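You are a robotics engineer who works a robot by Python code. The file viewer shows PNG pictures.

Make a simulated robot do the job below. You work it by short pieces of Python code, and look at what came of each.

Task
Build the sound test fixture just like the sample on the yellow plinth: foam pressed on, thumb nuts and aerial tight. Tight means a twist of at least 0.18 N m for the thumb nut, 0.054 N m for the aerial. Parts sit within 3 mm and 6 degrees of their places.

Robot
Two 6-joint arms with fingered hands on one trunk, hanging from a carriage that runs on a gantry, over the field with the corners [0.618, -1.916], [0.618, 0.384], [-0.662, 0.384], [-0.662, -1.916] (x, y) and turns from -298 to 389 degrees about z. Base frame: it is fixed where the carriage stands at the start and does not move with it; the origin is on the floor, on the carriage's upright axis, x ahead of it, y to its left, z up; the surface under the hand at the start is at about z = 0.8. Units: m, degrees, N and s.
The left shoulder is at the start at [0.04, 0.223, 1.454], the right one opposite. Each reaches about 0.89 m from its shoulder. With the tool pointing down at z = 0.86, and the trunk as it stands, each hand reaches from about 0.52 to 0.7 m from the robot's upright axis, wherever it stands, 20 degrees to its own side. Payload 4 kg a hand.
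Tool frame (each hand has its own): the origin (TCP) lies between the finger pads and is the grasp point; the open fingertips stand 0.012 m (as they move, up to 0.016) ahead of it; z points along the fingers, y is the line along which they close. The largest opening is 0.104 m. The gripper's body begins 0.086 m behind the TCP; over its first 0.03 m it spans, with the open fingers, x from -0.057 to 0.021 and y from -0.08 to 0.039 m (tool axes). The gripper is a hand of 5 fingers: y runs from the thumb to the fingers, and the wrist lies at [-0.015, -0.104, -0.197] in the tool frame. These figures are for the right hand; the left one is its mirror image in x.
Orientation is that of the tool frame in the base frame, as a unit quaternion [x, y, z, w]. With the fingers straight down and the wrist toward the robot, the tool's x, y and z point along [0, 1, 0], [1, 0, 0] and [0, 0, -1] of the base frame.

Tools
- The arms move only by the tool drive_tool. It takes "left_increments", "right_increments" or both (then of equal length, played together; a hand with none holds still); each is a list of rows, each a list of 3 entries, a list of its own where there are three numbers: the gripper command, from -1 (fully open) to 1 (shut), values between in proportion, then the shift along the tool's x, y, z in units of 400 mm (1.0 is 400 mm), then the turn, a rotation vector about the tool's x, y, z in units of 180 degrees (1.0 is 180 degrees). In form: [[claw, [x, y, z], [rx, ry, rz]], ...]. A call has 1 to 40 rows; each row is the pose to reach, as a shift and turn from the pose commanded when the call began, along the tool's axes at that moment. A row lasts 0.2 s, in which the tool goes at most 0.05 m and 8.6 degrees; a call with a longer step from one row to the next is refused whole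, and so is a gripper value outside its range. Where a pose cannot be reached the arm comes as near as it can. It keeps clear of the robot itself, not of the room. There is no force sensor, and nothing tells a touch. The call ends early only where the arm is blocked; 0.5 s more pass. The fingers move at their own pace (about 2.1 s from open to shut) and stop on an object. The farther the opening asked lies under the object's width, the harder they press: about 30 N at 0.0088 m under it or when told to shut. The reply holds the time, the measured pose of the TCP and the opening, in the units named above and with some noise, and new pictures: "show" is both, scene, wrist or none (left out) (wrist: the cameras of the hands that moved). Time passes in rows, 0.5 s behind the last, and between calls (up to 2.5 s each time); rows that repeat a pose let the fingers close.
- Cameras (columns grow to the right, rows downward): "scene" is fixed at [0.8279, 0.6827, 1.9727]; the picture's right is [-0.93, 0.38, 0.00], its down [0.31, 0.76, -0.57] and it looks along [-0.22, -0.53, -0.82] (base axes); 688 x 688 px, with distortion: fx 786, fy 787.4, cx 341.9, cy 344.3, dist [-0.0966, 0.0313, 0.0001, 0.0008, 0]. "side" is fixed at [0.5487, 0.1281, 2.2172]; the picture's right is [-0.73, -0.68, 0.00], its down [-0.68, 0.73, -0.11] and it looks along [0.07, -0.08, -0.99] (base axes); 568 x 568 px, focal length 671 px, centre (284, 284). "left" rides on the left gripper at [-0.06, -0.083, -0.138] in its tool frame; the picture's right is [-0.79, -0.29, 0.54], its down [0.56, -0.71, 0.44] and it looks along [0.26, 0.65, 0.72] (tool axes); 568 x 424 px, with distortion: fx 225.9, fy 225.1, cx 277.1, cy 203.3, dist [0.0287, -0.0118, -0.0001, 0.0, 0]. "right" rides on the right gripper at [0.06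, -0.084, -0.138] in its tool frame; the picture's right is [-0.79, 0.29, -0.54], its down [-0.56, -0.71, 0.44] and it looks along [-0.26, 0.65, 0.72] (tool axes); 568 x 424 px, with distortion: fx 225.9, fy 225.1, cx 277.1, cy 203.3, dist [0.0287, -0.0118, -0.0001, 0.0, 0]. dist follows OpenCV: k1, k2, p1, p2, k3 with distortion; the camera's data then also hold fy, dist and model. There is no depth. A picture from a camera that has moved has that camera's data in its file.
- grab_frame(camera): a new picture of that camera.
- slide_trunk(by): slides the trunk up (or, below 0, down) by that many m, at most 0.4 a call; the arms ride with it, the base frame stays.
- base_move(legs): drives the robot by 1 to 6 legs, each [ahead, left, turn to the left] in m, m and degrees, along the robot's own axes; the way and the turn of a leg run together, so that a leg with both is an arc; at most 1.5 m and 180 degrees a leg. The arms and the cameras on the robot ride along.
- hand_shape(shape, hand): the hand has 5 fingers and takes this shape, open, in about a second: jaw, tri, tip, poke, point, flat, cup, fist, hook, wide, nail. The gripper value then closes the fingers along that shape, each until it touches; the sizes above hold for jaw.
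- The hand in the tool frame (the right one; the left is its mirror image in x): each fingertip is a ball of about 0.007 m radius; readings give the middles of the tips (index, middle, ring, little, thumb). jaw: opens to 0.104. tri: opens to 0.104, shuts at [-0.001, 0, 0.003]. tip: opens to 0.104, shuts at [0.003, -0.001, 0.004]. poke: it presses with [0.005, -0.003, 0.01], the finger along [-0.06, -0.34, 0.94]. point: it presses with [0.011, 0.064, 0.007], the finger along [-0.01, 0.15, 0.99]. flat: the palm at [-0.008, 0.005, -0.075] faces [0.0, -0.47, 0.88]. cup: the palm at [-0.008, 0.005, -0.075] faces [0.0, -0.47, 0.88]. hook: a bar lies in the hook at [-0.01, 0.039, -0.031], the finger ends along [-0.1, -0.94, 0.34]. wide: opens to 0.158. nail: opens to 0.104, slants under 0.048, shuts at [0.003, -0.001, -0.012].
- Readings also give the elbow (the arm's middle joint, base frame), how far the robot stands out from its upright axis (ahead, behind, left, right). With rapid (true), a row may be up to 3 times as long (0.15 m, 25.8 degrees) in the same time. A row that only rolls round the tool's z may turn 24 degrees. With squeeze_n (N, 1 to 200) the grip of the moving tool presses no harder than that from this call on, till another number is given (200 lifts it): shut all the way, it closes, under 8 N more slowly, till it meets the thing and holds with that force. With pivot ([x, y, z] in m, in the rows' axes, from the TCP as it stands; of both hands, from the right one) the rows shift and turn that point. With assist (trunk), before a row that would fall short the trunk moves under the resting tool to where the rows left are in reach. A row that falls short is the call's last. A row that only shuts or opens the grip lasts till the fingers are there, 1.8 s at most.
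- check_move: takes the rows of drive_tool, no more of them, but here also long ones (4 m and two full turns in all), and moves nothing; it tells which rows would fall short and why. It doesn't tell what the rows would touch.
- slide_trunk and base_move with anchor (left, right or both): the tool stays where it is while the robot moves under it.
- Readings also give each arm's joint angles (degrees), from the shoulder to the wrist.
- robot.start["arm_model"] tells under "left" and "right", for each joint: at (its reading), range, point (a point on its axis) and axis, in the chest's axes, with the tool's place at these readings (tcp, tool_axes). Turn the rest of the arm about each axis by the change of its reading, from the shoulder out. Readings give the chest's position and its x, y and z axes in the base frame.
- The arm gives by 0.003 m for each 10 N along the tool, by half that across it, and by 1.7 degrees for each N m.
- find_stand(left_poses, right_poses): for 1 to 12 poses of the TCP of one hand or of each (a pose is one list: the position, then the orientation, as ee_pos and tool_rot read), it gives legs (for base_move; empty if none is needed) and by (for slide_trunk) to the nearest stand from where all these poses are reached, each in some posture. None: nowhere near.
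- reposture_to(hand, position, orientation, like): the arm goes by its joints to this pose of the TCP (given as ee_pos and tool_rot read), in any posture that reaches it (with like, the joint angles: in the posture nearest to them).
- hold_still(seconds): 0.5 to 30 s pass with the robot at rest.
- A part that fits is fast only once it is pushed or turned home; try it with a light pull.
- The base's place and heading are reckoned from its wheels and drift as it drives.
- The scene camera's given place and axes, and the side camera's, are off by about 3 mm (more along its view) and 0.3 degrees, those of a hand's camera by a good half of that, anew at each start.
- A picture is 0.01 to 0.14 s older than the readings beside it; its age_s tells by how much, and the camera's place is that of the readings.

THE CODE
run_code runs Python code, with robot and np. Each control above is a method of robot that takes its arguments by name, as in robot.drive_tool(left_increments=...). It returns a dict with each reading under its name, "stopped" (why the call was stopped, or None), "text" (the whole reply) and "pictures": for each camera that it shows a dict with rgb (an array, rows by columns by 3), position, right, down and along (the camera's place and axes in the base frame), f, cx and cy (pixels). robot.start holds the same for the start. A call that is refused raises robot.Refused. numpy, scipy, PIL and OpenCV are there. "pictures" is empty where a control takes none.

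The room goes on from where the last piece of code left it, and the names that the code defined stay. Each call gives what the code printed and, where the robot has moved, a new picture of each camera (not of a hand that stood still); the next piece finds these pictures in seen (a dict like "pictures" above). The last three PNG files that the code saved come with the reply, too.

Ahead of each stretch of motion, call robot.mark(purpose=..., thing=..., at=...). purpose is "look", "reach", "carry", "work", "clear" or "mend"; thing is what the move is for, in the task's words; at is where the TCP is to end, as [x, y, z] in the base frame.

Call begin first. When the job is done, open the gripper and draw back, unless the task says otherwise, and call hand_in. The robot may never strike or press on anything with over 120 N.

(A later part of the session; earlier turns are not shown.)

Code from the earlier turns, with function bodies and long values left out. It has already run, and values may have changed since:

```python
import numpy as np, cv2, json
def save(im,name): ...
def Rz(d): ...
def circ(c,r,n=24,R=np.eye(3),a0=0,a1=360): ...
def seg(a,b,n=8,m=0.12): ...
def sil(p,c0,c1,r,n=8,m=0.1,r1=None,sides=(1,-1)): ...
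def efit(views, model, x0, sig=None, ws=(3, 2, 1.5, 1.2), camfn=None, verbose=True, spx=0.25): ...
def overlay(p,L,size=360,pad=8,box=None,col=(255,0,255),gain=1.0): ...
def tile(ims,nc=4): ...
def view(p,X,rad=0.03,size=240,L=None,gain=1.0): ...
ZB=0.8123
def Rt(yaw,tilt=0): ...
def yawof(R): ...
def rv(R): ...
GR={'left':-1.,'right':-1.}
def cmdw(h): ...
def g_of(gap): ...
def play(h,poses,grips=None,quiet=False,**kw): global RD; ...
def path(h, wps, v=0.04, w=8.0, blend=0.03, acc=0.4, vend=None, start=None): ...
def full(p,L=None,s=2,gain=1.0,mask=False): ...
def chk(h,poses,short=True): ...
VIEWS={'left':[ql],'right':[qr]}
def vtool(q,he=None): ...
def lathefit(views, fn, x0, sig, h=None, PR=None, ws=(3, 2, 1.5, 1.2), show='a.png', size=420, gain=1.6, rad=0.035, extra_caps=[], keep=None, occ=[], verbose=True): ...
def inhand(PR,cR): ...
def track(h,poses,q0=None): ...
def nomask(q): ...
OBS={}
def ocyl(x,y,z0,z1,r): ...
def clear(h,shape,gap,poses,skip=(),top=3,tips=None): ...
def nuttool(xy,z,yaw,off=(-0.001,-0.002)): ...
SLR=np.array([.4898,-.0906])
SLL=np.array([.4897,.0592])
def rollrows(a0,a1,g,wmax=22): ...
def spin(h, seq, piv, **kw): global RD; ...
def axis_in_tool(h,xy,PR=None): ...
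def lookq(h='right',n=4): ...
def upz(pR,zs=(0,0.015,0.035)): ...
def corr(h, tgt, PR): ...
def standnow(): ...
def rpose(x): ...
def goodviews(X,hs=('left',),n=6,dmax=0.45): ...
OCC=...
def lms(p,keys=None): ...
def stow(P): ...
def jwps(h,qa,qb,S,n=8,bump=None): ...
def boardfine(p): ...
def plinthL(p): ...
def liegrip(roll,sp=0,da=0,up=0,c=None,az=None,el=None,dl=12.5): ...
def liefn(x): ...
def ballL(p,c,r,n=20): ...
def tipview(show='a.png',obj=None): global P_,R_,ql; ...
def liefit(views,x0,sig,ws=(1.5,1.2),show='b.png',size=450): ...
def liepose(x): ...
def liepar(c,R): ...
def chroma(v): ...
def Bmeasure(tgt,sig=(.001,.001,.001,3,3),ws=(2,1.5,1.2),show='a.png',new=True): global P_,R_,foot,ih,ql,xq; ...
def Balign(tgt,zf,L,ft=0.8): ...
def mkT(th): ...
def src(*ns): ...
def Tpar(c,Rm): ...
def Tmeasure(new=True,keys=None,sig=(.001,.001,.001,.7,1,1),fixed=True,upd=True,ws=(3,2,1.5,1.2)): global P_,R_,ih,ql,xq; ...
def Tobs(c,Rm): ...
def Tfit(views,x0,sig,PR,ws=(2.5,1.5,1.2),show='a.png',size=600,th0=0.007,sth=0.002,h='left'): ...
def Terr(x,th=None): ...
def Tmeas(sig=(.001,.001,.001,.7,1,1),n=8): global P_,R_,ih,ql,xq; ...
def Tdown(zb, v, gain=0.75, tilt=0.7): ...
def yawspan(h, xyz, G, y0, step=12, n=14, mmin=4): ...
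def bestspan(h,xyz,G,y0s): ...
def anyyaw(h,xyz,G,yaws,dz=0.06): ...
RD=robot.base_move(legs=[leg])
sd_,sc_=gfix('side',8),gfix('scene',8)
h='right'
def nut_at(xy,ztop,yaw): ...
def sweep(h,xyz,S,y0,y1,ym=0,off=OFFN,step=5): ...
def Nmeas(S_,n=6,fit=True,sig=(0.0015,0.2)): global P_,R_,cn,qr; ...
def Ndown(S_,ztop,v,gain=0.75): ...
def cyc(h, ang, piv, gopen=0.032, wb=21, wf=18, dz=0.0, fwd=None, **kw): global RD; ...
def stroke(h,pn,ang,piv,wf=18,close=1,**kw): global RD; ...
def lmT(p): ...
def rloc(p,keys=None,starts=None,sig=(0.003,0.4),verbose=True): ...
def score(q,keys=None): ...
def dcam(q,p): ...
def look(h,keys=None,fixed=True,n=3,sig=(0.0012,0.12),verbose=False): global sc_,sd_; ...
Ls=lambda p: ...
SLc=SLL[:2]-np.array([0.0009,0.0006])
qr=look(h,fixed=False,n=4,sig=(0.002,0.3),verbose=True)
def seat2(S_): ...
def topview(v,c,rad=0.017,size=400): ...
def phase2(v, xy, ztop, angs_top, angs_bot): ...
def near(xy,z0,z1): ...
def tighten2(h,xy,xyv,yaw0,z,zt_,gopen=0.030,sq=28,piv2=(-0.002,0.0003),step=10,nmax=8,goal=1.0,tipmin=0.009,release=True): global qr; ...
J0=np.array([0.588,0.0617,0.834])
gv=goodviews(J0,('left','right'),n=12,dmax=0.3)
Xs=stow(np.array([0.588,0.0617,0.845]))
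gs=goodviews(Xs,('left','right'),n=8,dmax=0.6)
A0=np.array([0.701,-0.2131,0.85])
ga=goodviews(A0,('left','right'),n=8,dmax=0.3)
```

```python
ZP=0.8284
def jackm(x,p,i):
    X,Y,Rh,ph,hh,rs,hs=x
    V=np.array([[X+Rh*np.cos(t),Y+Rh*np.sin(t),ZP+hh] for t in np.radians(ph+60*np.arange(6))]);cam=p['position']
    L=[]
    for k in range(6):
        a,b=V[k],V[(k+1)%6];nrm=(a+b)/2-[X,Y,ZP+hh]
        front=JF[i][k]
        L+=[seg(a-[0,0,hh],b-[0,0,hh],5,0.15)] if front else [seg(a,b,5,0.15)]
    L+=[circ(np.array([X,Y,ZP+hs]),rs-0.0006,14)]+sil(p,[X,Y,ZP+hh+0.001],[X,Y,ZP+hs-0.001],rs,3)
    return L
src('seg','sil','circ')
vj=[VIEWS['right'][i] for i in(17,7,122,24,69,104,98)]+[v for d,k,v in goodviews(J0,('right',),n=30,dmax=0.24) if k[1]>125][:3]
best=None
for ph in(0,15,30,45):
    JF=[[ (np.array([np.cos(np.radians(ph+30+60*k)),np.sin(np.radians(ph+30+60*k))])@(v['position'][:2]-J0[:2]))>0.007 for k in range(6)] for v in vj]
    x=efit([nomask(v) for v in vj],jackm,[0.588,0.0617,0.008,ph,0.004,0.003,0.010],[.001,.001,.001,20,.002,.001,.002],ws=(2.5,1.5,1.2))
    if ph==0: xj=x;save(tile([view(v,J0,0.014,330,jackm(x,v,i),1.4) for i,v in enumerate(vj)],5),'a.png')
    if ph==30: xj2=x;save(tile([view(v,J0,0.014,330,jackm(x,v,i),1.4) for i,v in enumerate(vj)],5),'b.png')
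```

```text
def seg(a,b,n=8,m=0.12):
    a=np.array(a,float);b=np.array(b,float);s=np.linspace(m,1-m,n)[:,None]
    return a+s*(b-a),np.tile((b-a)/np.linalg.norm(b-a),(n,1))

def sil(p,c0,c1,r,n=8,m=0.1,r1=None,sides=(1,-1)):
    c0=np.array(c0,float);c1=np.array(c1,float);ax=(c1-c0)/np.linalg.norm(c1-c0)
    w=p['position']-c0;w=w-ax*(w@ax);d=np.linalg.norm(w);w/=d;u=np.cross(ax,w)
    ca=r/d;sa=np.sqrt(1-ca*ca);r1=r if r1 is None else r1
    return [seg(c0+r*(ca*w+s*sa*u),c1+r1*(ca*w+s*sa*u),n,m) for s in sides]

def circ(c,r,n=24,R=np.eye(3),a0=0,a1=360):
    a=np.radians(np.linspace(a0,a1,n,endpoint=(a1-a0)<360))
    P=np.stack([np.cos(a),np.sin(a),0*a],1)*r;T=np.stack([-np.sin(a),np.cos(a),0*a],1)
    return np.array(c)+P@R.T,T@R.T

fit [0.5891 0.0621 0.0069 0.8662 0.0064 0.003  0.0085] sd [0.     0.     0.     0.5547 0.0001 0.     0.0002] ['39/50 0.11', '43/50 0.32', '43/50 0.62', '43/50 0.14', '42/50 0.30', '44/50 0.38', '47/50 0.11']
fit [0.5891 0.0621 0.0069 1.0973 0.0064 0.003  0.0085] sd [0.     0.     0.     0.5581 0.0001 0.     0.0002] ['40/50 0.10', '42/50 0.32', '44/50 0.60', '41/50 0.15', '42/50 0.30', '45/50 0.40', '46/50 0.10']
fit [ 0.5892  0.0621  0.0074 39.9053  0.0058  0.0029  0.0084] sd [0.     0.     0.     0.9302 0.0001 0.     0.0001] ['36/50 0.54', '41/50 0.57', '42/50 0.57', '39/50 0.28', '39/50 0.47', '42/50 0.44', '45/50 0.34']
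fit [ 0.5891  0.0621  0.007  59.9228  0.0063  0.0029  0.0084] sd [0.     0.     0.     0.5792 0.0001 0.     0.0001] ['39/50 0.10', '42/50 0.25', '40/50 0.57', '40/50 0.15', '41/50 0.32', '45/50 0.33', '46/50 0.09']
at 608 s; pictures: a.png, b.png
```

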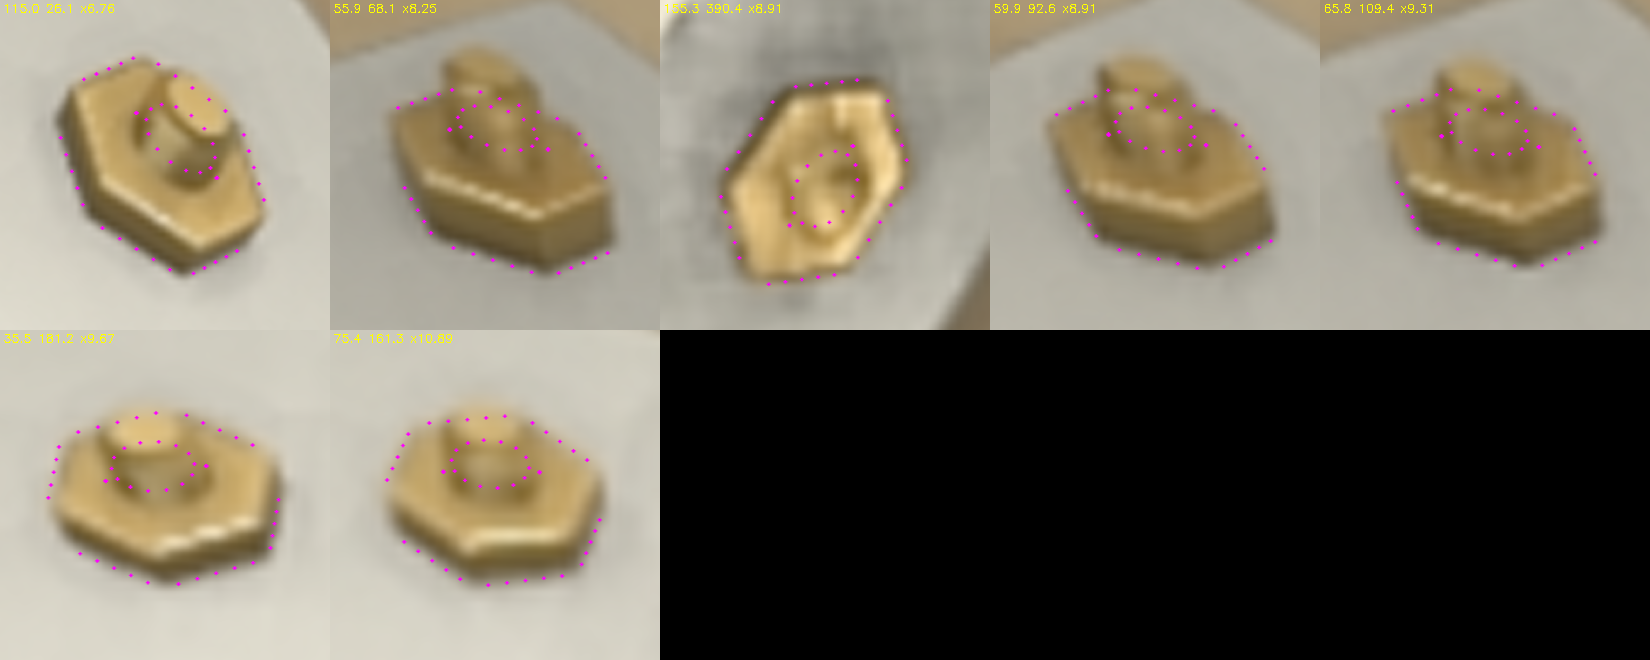

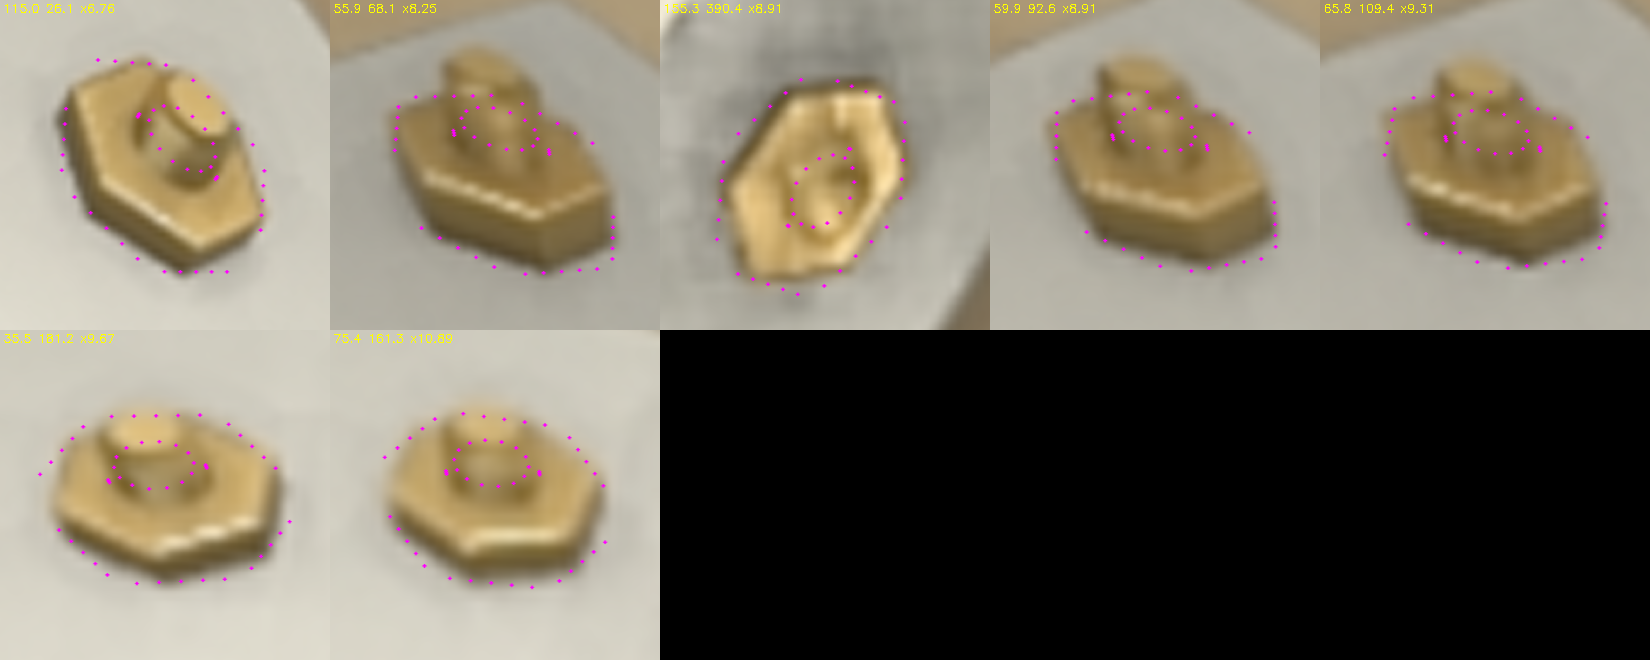

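```python
vj=[VIEWS['right'][i] for i in(17,7,24,69,104,98,105)]+[v for i,v in near(SLL[:2],0.92,0.95) if round(yawof(vtool(v)[1])) in(-60,-17,-35)][-9::3]
ph=0
JF=[[ (np.array([np.cos(np.radians(ph+30+60*k)),np.sin(np.radians(ph+30+60*k))])@(v['position'][:2]-J0[:2]))>0.007 for k in range(6)] for v in vj]
xj=efit([nomask(v) for v in vj],jackm,[0.5891,0.0621,0.0069,0,0.006,0.003,0.0135],[.001,.001,.001,2,.001,.001,.001],ws=(2,1.5,1.2))
save(tile([view(v,J0,0.014,330,jackm(xj,v,i),1.4) for i,v in enumerate(vj)],5),'a.png')
print(ZB);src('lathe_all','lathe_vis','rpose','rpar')
def aerfn(x):
    # top-referenced: x,y,ztop,rx,ry, rbase, rrod0, rrod1, lshoulder, lrod
    c,R=rpose(x);rb,r0,r1,ls,lr=x[5:10]
    prof=[(-ls-0.016,-ls,rb,rb),(-ls,-lr,rb,r0),(-lr,-0.005,r0,r1),(-0.005,0,r1,0.0016)]
    return c,R,prof,[(0,0.0016),(-ls,rb)]
va=[VIEWS[k[0]][k[1]] for d,k,v in ga if k not in(('left',74),)]
xa=lathefit([nomask(v) for v in va]+[sc_],aerfn,[0.701,-0.2131,0.902,0,0,0.0073,0.005,0.0038,0.062,0.058],[.001,.001,.002,1,1,.001,.001,.001,.002,.002],rad=0.055,size=440,show='b.png',gain=1.8)
```

```text
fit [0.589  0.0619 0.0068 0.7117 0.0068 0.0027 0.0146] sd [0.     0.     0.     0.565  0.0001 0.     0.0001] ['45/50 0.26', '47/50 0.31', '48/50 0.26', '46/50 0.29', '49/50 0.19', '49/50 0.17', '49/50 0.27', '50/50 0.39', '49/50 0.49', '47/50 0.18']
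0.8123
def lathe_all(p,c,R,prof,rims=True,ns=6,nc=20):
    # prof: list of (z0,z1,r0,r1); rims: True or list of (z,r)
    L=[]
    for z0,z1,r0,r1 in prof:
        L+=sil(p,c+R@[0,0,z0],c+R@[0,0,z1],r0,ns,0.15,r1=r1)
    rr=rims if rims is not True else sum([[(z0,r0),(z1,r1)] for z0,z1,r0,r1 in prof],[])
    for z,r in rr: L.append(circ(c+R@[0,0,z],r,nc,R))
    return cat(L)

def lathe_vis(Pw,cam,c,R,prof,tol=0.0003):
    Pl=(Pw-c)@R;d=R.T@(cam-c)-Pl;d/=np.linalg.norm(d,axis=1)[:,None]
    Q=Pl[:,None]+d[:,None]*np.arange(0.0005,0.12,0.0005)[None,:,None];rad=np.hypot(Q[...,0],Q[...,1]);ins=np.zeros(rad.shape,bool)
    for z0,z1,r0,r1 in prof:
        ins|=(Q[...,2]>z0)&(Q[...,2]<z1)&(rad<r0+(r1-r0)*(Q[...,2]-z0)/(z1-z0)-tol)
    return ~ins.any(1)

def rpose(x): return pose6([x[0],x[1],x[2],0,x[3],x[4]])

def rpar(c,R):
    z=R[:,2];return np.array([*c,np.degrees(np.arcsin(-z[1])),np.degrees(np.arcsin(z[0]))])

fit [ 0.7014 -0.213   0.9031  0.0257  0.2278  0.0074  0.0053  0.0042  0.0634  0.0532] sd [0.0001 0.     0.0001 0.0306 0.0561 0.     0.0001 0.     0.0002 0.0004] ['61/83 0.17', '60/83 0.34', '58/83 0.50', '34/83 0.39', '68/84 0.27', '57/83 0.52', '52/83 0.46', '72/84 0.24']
at 608 s; pictures: a.png, b.png
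```

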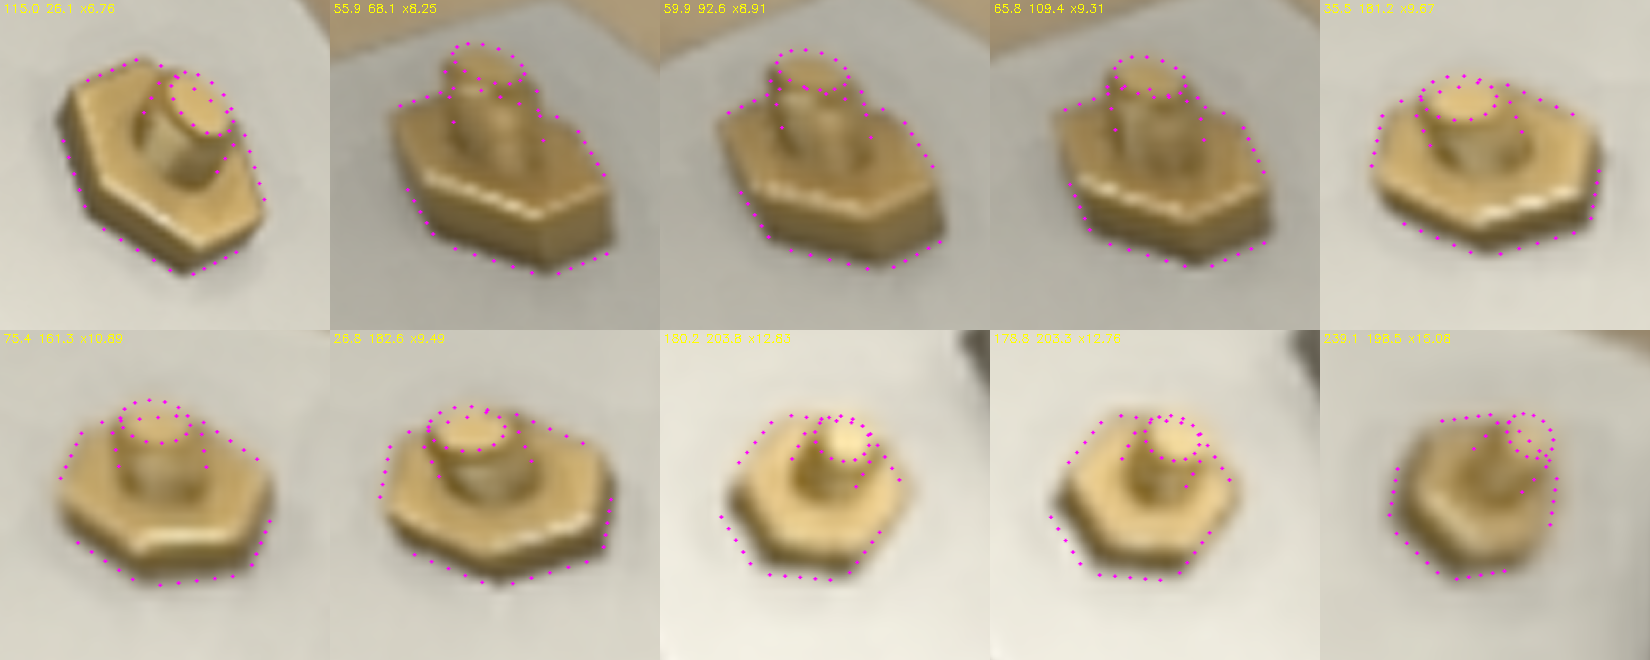

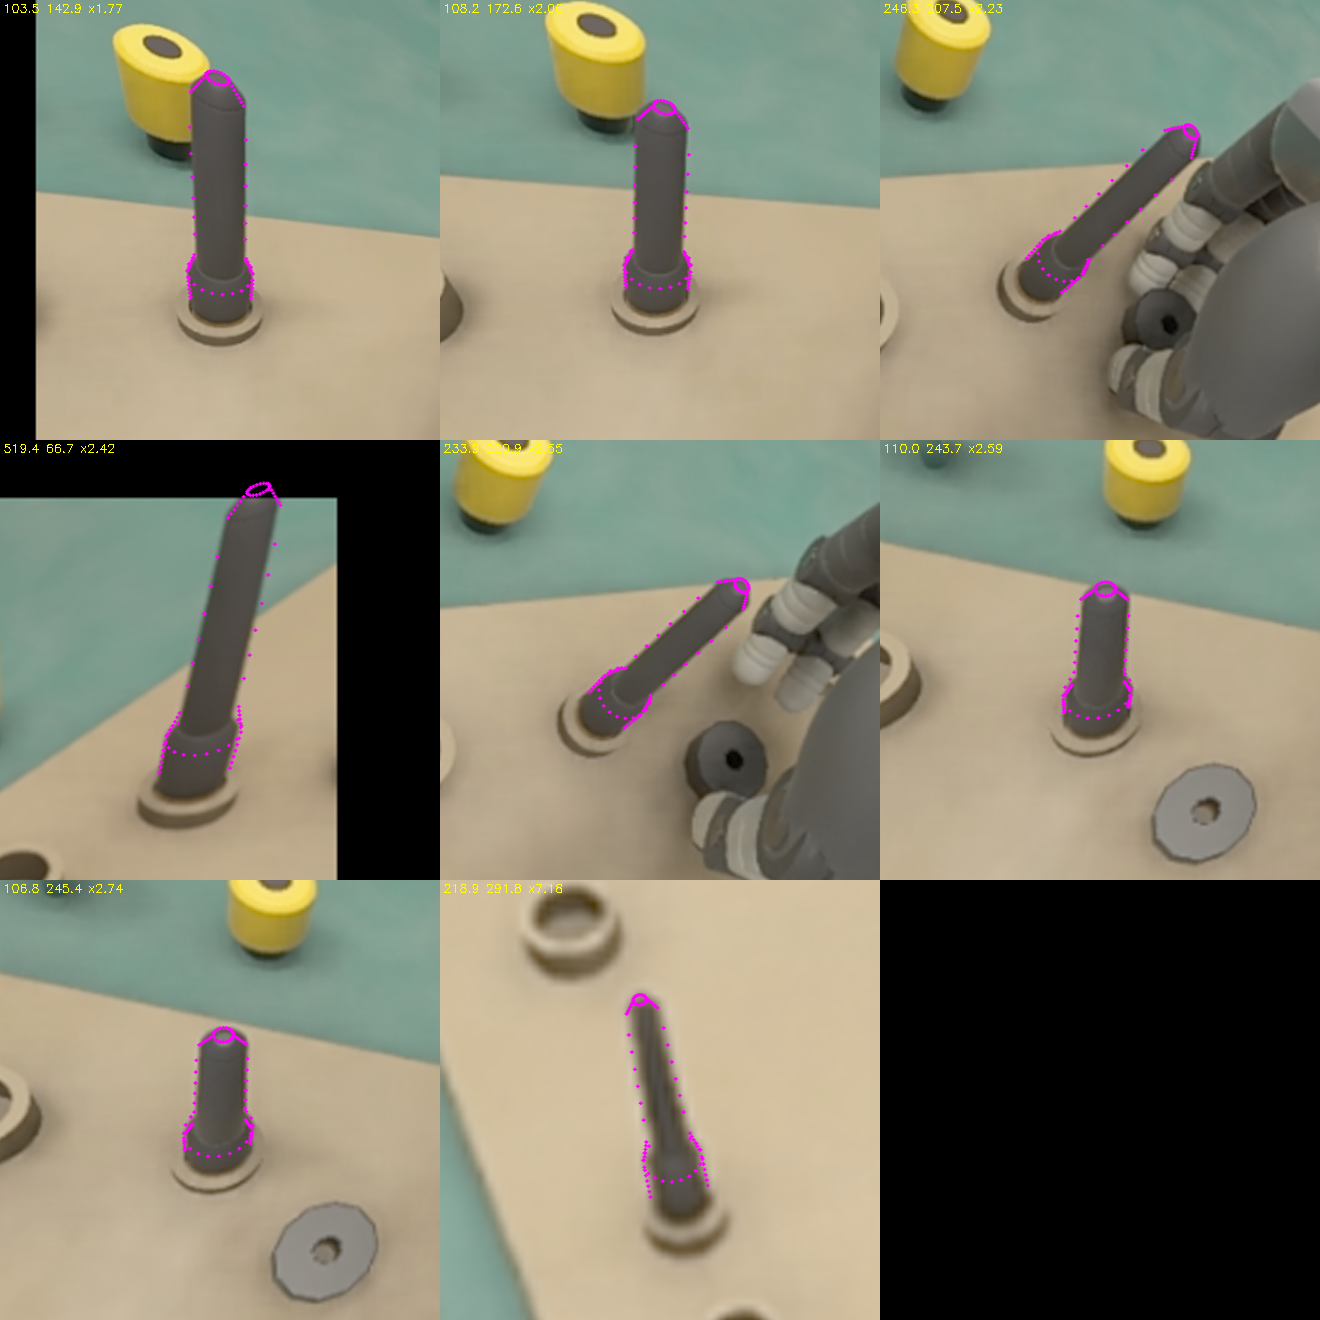

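```python
JK=np.array([0.5889,0.0619]);OBS['jack']=ocyl(JK[0],JK[1],0.82,0.8425,0.007);AE=np.array([0.7013,-0.2131])
OFFA=(-0.002,-0.001)
for z in(0.860,0.866,0.875,0.885):
    print('z',z)
    for y in range(-100,181,20): print(y,clear(h,'tri',0.024,[nuttool(JK,z,y,OFFA)],skip=('jack',),top=2),end=' ' if y%40 else '\n')
    print()
ys,Q,M=sweep('right',[*JK,.862],standnow(),-120,240,ym=0,off=OFFA);print(ys[[0,-1]],M.round(0))
for y in(-60,-40,-20,0,20): print(y,clear(h,'tri',0.026,upz(nuttool(AE,0.8378,y,OFFA),(0,0.02,0.05,0.08)),skip=('board','table'),top=4))
```

```text
z 0.86
-100 [('Tfla', 4.6, 'idx0'), ('Tflb', 4.6, 'idx0')] -80 [('Tfla', 4.6, 'mid0'), ('Tflb', 4.7, 'mid0')]
-60 [('Tfla', 4.6, 'mid0'), ('Tflb', 4.6, 'mid0')] -40 [('Tfla', 4.8, 'mid0'), ('Tflb', 4.8, 'mid0')]
-20 [('Tfla', 6.5, 'mid0'), ('Tflb', 6.5, 'mid0')] 0 [('Tfla', 11.0, 'mid0'), ('Tflb', 11.0, 'mid0')]
20 [('Tfla', 12.2, 'th0'), ('Tflb', 16.5, 'mid0')] 40 [('Tfla', 8.1, 'th0'), ('Tflb', 12.6, 'th0')]
60 [('Tfla', 5.8, 'th0'), ('Tflb', 8.1, 'th0')] 80 [('Tfla', 5.2, 'th0'), ('Tflb', 5.4, 'th0')]
100 [('Tfla', 5.1, 'th0'), ('Tflb', 5.1, 'th0')] 120 [('Tfla', 5.3, 'th0'), ('Tflb', 5.3, 'th0')]
140 [('Tfla', 6.7, 'th0'), ('Tflb', 6.7, 'th0')] 160 [('Tfla', 10.6, 'th0'), ('Tflb', 10.6, 'th0')]
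180 [('Tfla', 9.4, 'idx0'), ('Tflb', 15.2, 'idx0')] 
z 0.866
-100 [('T2', 9.8, 'mid2'), ('Tfla', 10.6, 'idx0')] -80 [('Tfla', 10.6, 'mid0'), ('Tflb', 10.7, 'mid0')]
-60 [('T2', 9.9, 'lit2'), ('Tfla', 10.6, 'mid0')] -40 [('Tfla', 10.7, 'mid0'), ('Tflb', 10.7, 'mid0')]
-20 [('Tfla', 11.9, 'mid0'), ('Tflb', 11.9, 'mid0')] 0 [('Tfla', 15.3, 'mid0'), ('Tflb', 15.3, 'mid0')]
20 [('Tfla', 16.5, 'th0'), ('Tflb', 19.9, 'mid0')] 40 [('Tfla', 13.2, 'th0'), ('Tflb', 16.8, 'th0')]
60 [('Tfla', 11.6, 'th0'), ('Tflb', 13.3, 'th0')] 80 [('Tfla', 11.2, 'th0'), ('Tflb', 11.3, 'th0')]
100 [('Tfla', 11.1, 'th0'), ('Tflb', 11.1, 'th0')] 120 [('Tfla', 11.2, 'th0'), ('Tflb', 11.2, 'th0')]
140 [('Tfla', 12.2, 'th0'), ('Tflb', 12.2, 'th0')] 160 [('Tfla', 15.2, 'th0'), ('Tflb', 15.2, 'th0')]
180 [('Tfla', 14.1, 'idx0'), ('Tflb', 18.8, 'idx0')] 
z 0.875
-100 [('T2', 9.8, 'mid2'), ('Tfla', 19.6, 'idx0')] -80 [('Tfla', 19.6, 'mid0'), ('Tflb', 19.7, 'mid0')]
-60 [('T2', 12.0, 'lit2'), ('Tfla', 19.6, 'mid0')] -40 [('T2', 13.6, 'lit2'), ('Tfla', 19.7, 'mid0')]
-20 [('T2', 15.8, 'lit1'), ('Tfla', 20.5, 'mid0')] 0 [('T2', 22.6, 'lit1'), ('Tfla', 22.9, 'mid0')]
20 [('Tfla', 24.0, 'th0'), ('Tflb', 26.5, 'mid0')] 40 [('Tfla', 21.6, 'th0'), ('Tflb', 24.2, 'th0')]
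60 [('T2', 18.9, 'th2'), ('Tfla', 20.4, 'th0')] 80 [('T2', 18.9, 'th2'), ('Tfla', 20.1, 'th0')]
100 [('Tfla', 20.1, 'th0'), ('Tflb', 20.1, 'th0')] 120 [('Tfla', 20.2, 'th0'), ('Tflb', 20.2, 'th0')]
140 [('Tfla', 20.9, 'th0'), ('Tflb', 20.9, 'th0')] 160 [('Tfla', 23.0, 'th0'), ('Tflb', 23.0, 'th0')]
180 [('Tfla', 22.0, 'idx0'), ('Tflb', 25.6, 'idx0')] 
z 0.885
-100 [('T2', 12.0, 'mid2'), ('Tfla', 29.6, 'idx0')] -80 [('T2', 22.3, 'mid2'), ('Tfla', 29.6, 'mid0')]
-60 [('T2', 17.7, 'lit2'), ('Tfla', 29.6, 'mid0')] -40 [('T2', 18.9, 'lit2'), ('Tfla', 29.7, 'mid0')]
-20 [('T2', 20.8, 'lit1'), ('Tfla', 30.2, 'mid0')] 0 [('T2', 26.7, 'lit1'), ('Tfla', 32.1, 'mid0')]
20 [('Tfla', 33.1, 'th0'), ('Tflb', 34.9, 'mid0')] 40 [('T2', 29.6, 'th1'), ('Tfla', 31.2, 'th0')]
60 [('T2', 22.9, 'th1'), ('Tfla', 30.4, 'th0')] 80 [('T2', 23.1, 'th1'), ('Tfla', 30.1, 'th0')]
100 [('Tfla', 30.1, 'th0'), ('Tflb', 30.1, 'th0')] 120 [('Tfla', 30.2, 'th0'), ('Tflb', 30.2, 'th0')]
140 [('Tfla', 30.7, 'th0'), ('Tflb', 30.7, 'th0')] 160 [('Tfla', 32.3, 'th0'), ('Tflb', 32.3, 'th0')]
180 [('T1', 31.2, 'mid2'), ('Tfla', 31.4, 'idx0')] 
[-95 175] [ 4.  6.  7.  9. 10. 11. 12. 14. 15. 16. 17. 18. 19. 20. 20. 21. 21. 21. 21. 22. 22. 23. 23. 24. 25. 26. 27. 27. 28. 27. 26. 26. 26. 26. 27. 28. 28. 28. 27.
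 26. 25. 24. 23. 22. 21. 20. 18. 17. 15. 14. 12. 10.  8.  6.  3.]
-60 [('aerb', 4.5, 'th0'), ('aer', 7.5, 'th0'), ('h_yel', 17.5, 'th0'), ('yel', 48.8, 'idx1')]
-40 [('aerb', 4.4, 'th0'), ('aer', 7.4, 'th0'), ('h_yel', 22.7, 'th0'), ('yel', 39.4, 'idx1')]
-20 [('aerb', 4.3, 'th0'), ('aer', 7.3, 'th0'), ('h_yel', 29.3, 'th0'), ('yel', 33.1, 'idx1')]
0 [('aerb', 4.3, 'th0'), ('aer', 7.3, 'th0'), ('h_yel', 31.3, 'idx0'), ('yel', 32.6, 'idx1')]
20 [('aerb', 4.3, 'th0'), ('aer', 7.3, 'th0'), ('h_yel', 24.3, 'idx0'), ('yel', 29.2, 'mid1')]
at 608 s; pictures: none, as the robot has not moved
```

```python
OBS['aer']=ocyl(AE[0],AE[1],0.8123,0.9028,0.005);OBS['aerb']=ocyl(AE[0],AE[1],0.8123,0.841,0.0075)
YA=-20;ZG=0.8123+0.0225+0.0035
pkA=nuttool(AE,ZG,YA,OFFA);hv=nuttool(AE,0.905,YA,OFFA);pc,Rc=cmdw(h)
robot.mark(purpose='reach',thing='aerial',at=[float(a) for a in pkA[0]])
ps=path(h,[(pc+[0,0,0.028],Rc),(np.array([0.60,-0.08,0.958]),Rt(-28)),(hv[0]+[-0.004,0.005,0.035],hv[1]),hv],v=0.032,w=7,blend=0.02,acc=0.3)
print(len(ps),clear(h,'tri',0.03,ps[1:],top=4));Q,m=track(h,ps);print(m.round(0),Q[-1].round(0));t=chk(h,ps+[pkA]);print(t[:60])
assert t.startswith('every') and clear(h,'tri',0.03,ps[2:],top=1)[0][1]>7 and m.min()>5
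play(h,ps,[GR[h]]*len(ps))
qr=look(h,sig=(0.0015,0.2),n=6,verbose=True);P_,R_=vtool(qr)
print(((P_-cmdw(h)[0])*1000).round(2),rv(R_@cmdw(h)[1].T).round(2),np.array(RD['right_fingertips'])[[0,1,4]])
save(full(qr,lms(qr),s=2,gain=1.3),'b.png')
def aerfn(x):
    c,R=rpose(x)
    prof=[(-0.090,-0.0815,0.0066,0.0066),(-0.0815,-0.062,0.0072,0.0073),(-0.062,-0.058,0.0073,0.0052),(-0.058,-0.005,0.0052,0.0041),(-0.005,0,0.0041,0.0016)]
    return c,R,prof,[(0,0.0016),(-0.090,0.0066),(-0.0815,0.0072)]
xa=lathefit([nomask(qr),sc_],aerfn,[*AE,0.9025,0,0],[.001,.001,.001,.5,.5],h,(P_,R_),rad=0.055,size=600,keep=lambda P,i:np.isfinite(P).all(1)&(P[:,2]>0.8235),gain=1.8)
```

```text
15 [('aer', 9.6, 'th0'), ('nut4', 14.6, 'th0'), ('studLL', 19.1, 'th0'), ('bushR', 25.7, 'mid0')]
[ 8.  9. 12. 16. 21. 23. 25. 29. 32. 28. 24. 20. 19. 22. 24.] [-42.  43.   0.  85.  -1. -53. 119.]
every row is in reach
right fingertips at the last pose, as 
right t=611.8 pos [ 0.7018 -0.2135  0.9037] yaw -20.13 z-axis [-0.0033 -0.0023 -1.    ] | meas-cmd mm [-1.17 -1.91 -1.25] deg [-0.13  0.19 -0.13] gap 0.0305 stopped None
loc [ 0.05  0.48 -0.77] [-0.26  0.28 -0.14] score 69/74
[ 0.07 -1.18 -2.1 ] [-0.34  0.43 -0.23] [[ 0.0074  0.0222  0.004 ]
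 [-0.0105  0.0218  0.0041]
 [ 0.     -0.0233  0.0031]]
fit [ 0.701  -0.2128  0.9047  0.0959  0.0056] sd [0.0001 0.0002 0.0002 0.1796 0.1121] ['56/68 0.23', '65/68 0.17']
at 612 s; pictures: scene, right, side, b.png, a.png
```

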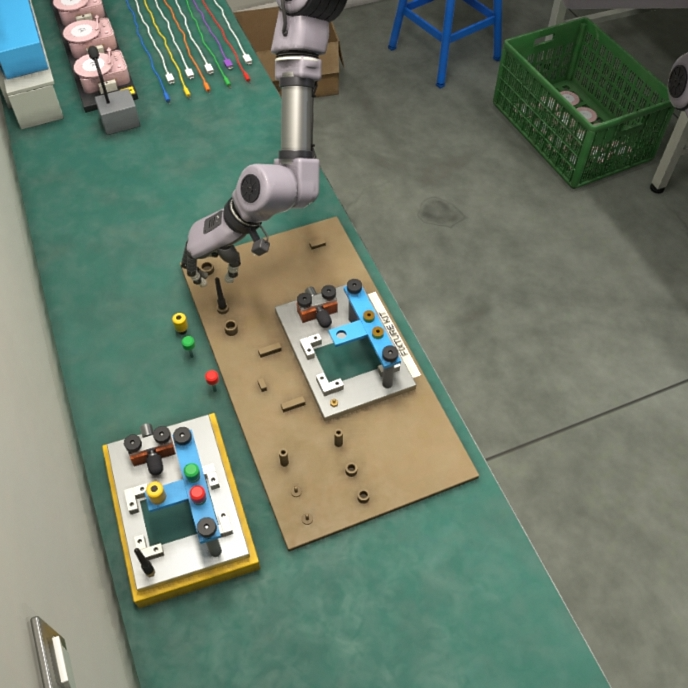

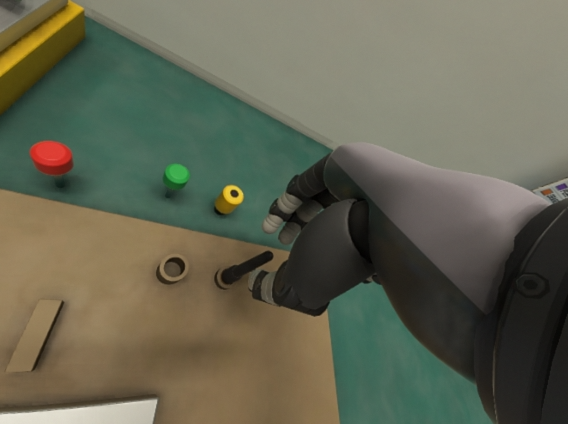

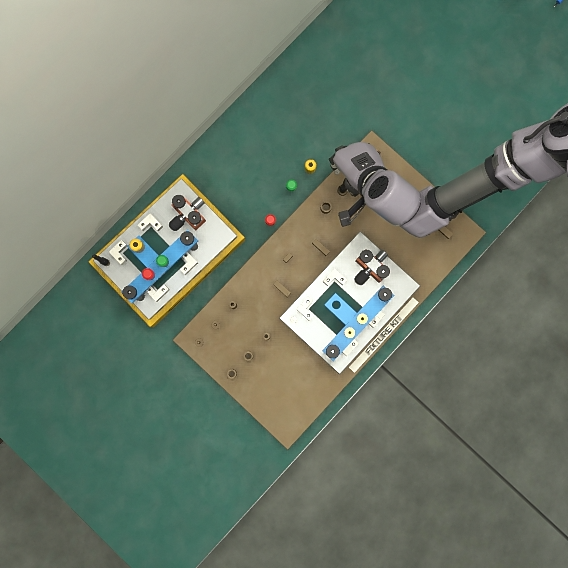

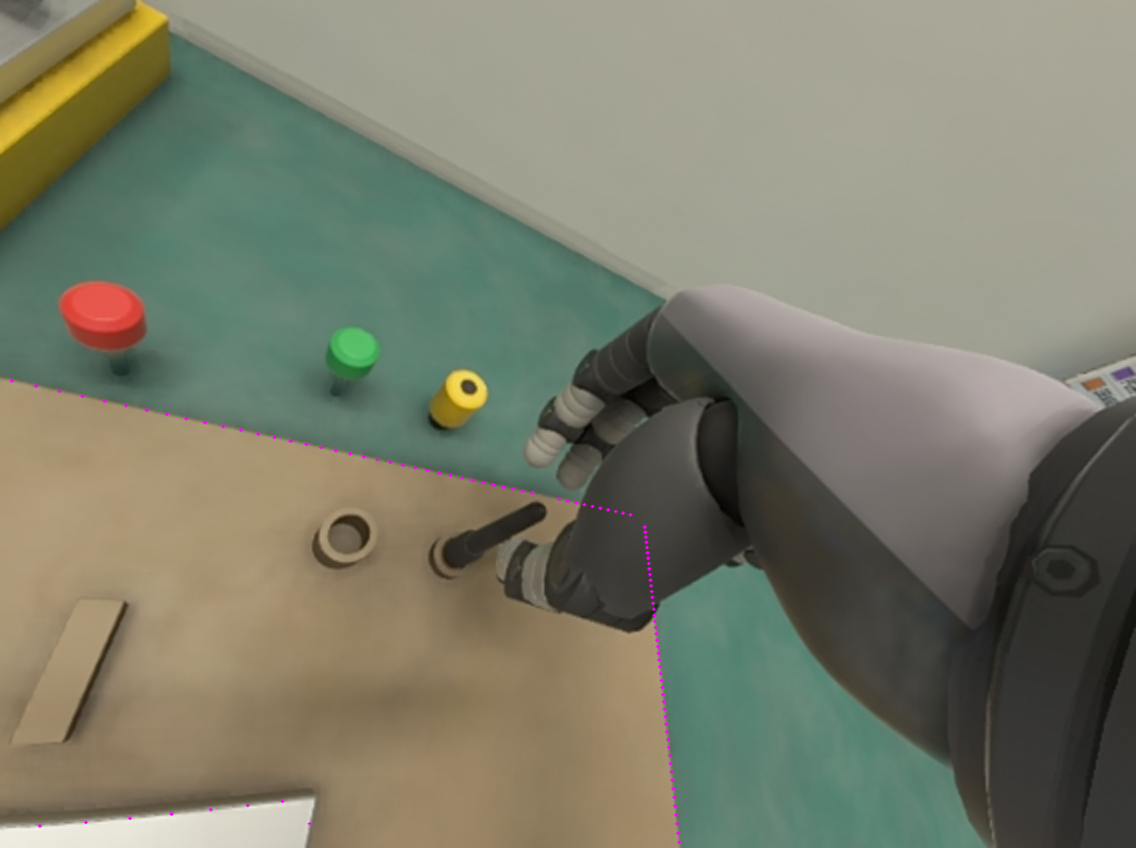

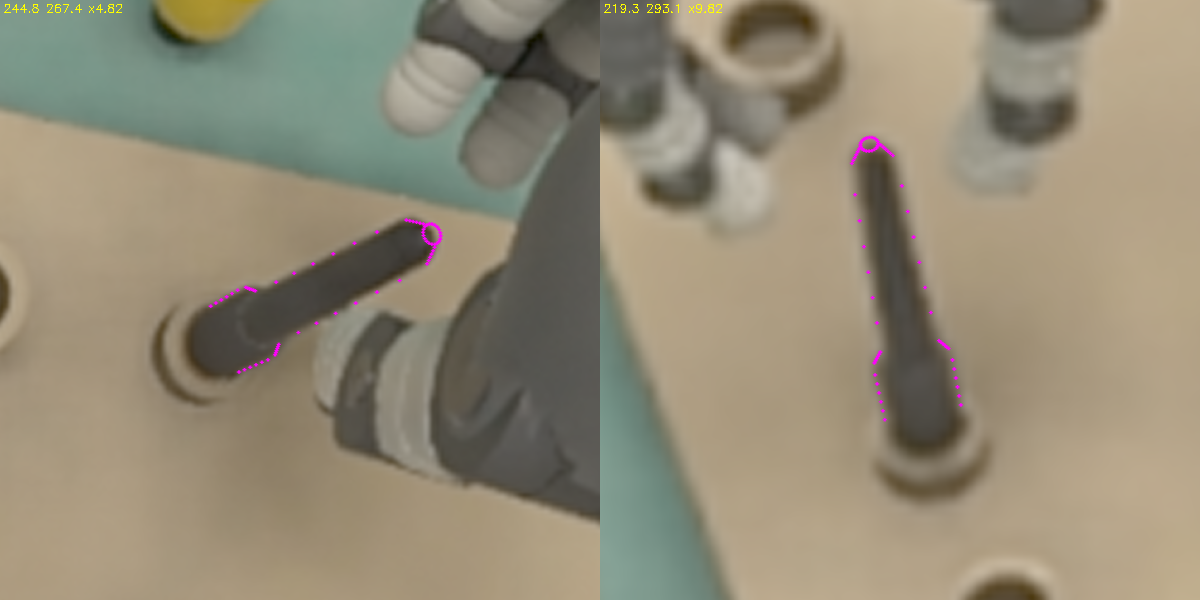

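```python
AE=np.array([0.7012,-0.213]);pkA=nuttool(AE,ZG,YA,OFFA)
t=corr(h,pkA,(P_+[0,0,0.0005],R_));pc,Rc=cmdw(h)
play(h,path(h,[(np.r_[t[0][:2],pc[2]-0.015],t[1]),t],v=0.014,blend=0.008))
qr=look(h,sig=(0.0015,0.2),n=6,verbose=True);P_,R_=vtool(qr)
print(((P_-pkA[0])*1000).round(2),rv(R_@pkA[1].T).round(2),np.array(RD['right_fingertips'])[[0,1,4]])
def aerfn(x):
    c,R=rpose(x)
    prof=[(-0.090,-0.0815,0.0066,0.0066),(-0.0815,-0.062,0.0072,0.0073),(-0.062,-0.058,0.0073,0.0052),(-0.058,-0.005,0.0052,0.0041),(-0.005,0,0.0041,0.0016)]
    return c,R,prof,[(-0.090,0.0066),(-0.0815,0.0072)]
xa=lathefit([nomask(qr),sc_],aerfn,[*AE,0.9028,0,0],[.001,.001,.0002,.5,.5],h,(P_,R_),rad=0.055,size=600,keep=lambda P,i:np.isfinite(P).all(1)&(P[:,2]>0.8235)&(P[:,2]<0.897),gain=1.8)
print(axis_in_tool(h,xa[:2],(P_,R_)))
```

```text
right t=613.6 pos [ 0.7024 -0.2115  0.8391] yaw -20.06 z-axis [ 0.0098  0.0069 -0.9999] | meas-cmd mm [-0.4  -1.19 -0.76] deg [ 0.06 -0.14 -0.29] gap 0.0305 stopped None
loc [-1.13 -0.35 -0.21] [-0.02  0.01 -0.11] score 52/54
[-1.12  0.39  0.03] [ 0.33 -0.52 -0.05] [[ 0.0074  0.0222  0.004 ]
 [-0.0105  0.0218  0.0041]
 [ 0.     -0.0233  0.0031]]
fit [ 0.7009 -0.2134  0.9028  0.1294 -0.0189] sd [0.0002 0.0004 0.0002 0.3451 0.2264] ['28/33 0.17', '36/36 0.15']
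[-0.0025  0.    ]
at 614 s; pictures: scene, right, side, a.png
```

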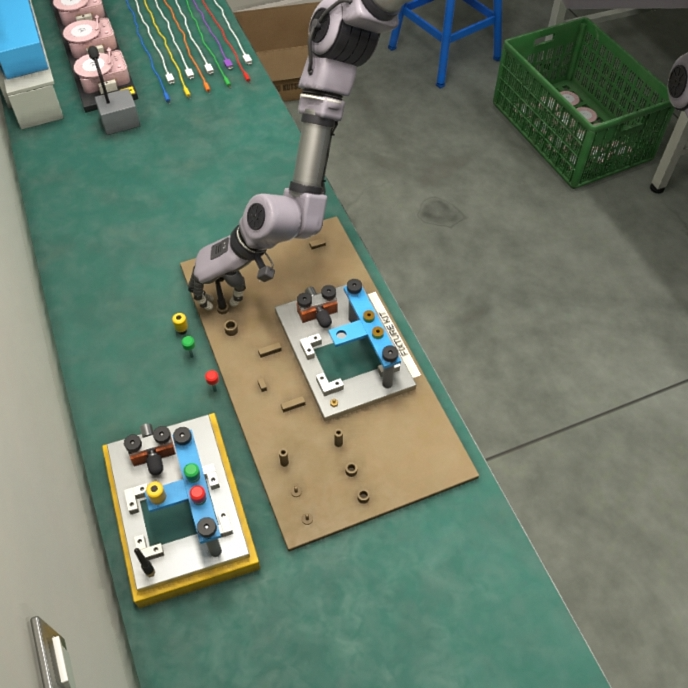

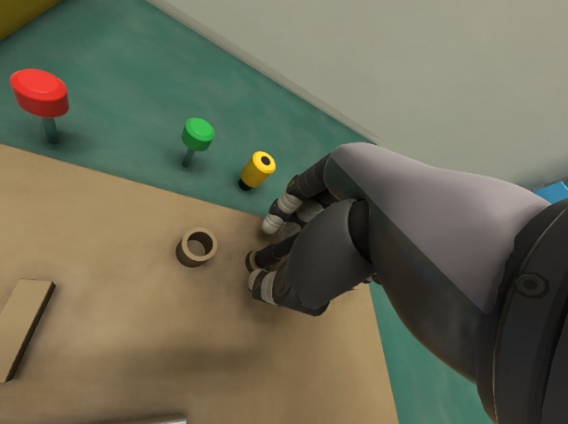

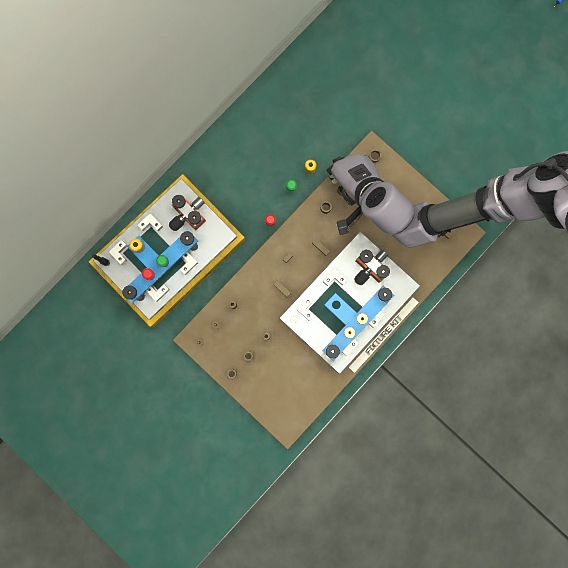

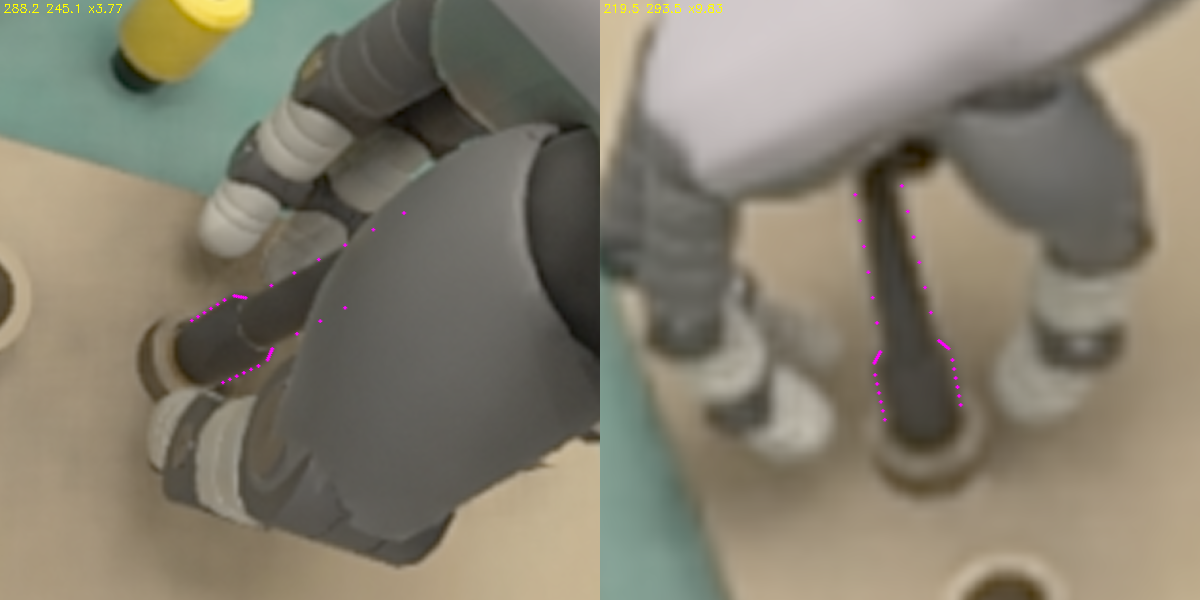

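```python
t=cmdw(h);play(h,[t,t],[1.0,1.0],squeeze_n=12)
qr=look(h,sig=(0.0015,0.2),n=8,verbose=True);P_,R_=vtool(qr)
print(((P_-pkA[0])*1000).round(2),np.array(RD['right_fingertips'])[[0,1,4]])
def kpA(zmin): return lambda P,i:np.isfinite(P).all(1)&(P[:,2]>zmin)&(P[:,2]<xa[2]-(0.006 if i else 0.04))
xa=lathefit([nomask(qr),sc_],aerfn,xa,[.002,.002,.0002,2,2],h,(P_,R_),rad=0.055,size=600,keep=kpA(0.8235),gain=1.8)
ih=inhand((P_,R_),rpose(xa));print(ih[0]*1000,ih[1][:,2],'foot in tool',(ih[0]+ih[1]@[0,0,-0.09])*1000)
```

```text
right t=615.5 pos [ 0.7024 -0.2114  0.839 ] yaw -20.06 z-axis [ 0.0098  0.0069 -0.9999] | meas-cmd mm [-0.4  -1.09 -0.86] deg [ 0.06 -0.14 -0.29] gap 0.0077 stopped None
loc [-1.08 -0.35 -0.18] [-0.02 -0.   -0.11] score 52/55
[-1.17  0.46 -0.02] [[ 0.0061  0.0062  0.0039]
 [-0.0094  0.0099  0.0049]
 [ 0.0003 -0.0141  0.0021]]
fit [ 0.6998 -0.2159  0.903   2.4875 -0.405 ] sd [0.0003 0.001  0.0002 0.9335 0.3621] ['12/14 0.17', '24/24 0.23']
[ -4.6847   0.4063 -64.727 ] [-0.0345  0.0152 -0.9993] foot in tool [-1.5753 -0.958  25.209 ]
at 615 s; pictures: scene, right, side, a.png
```

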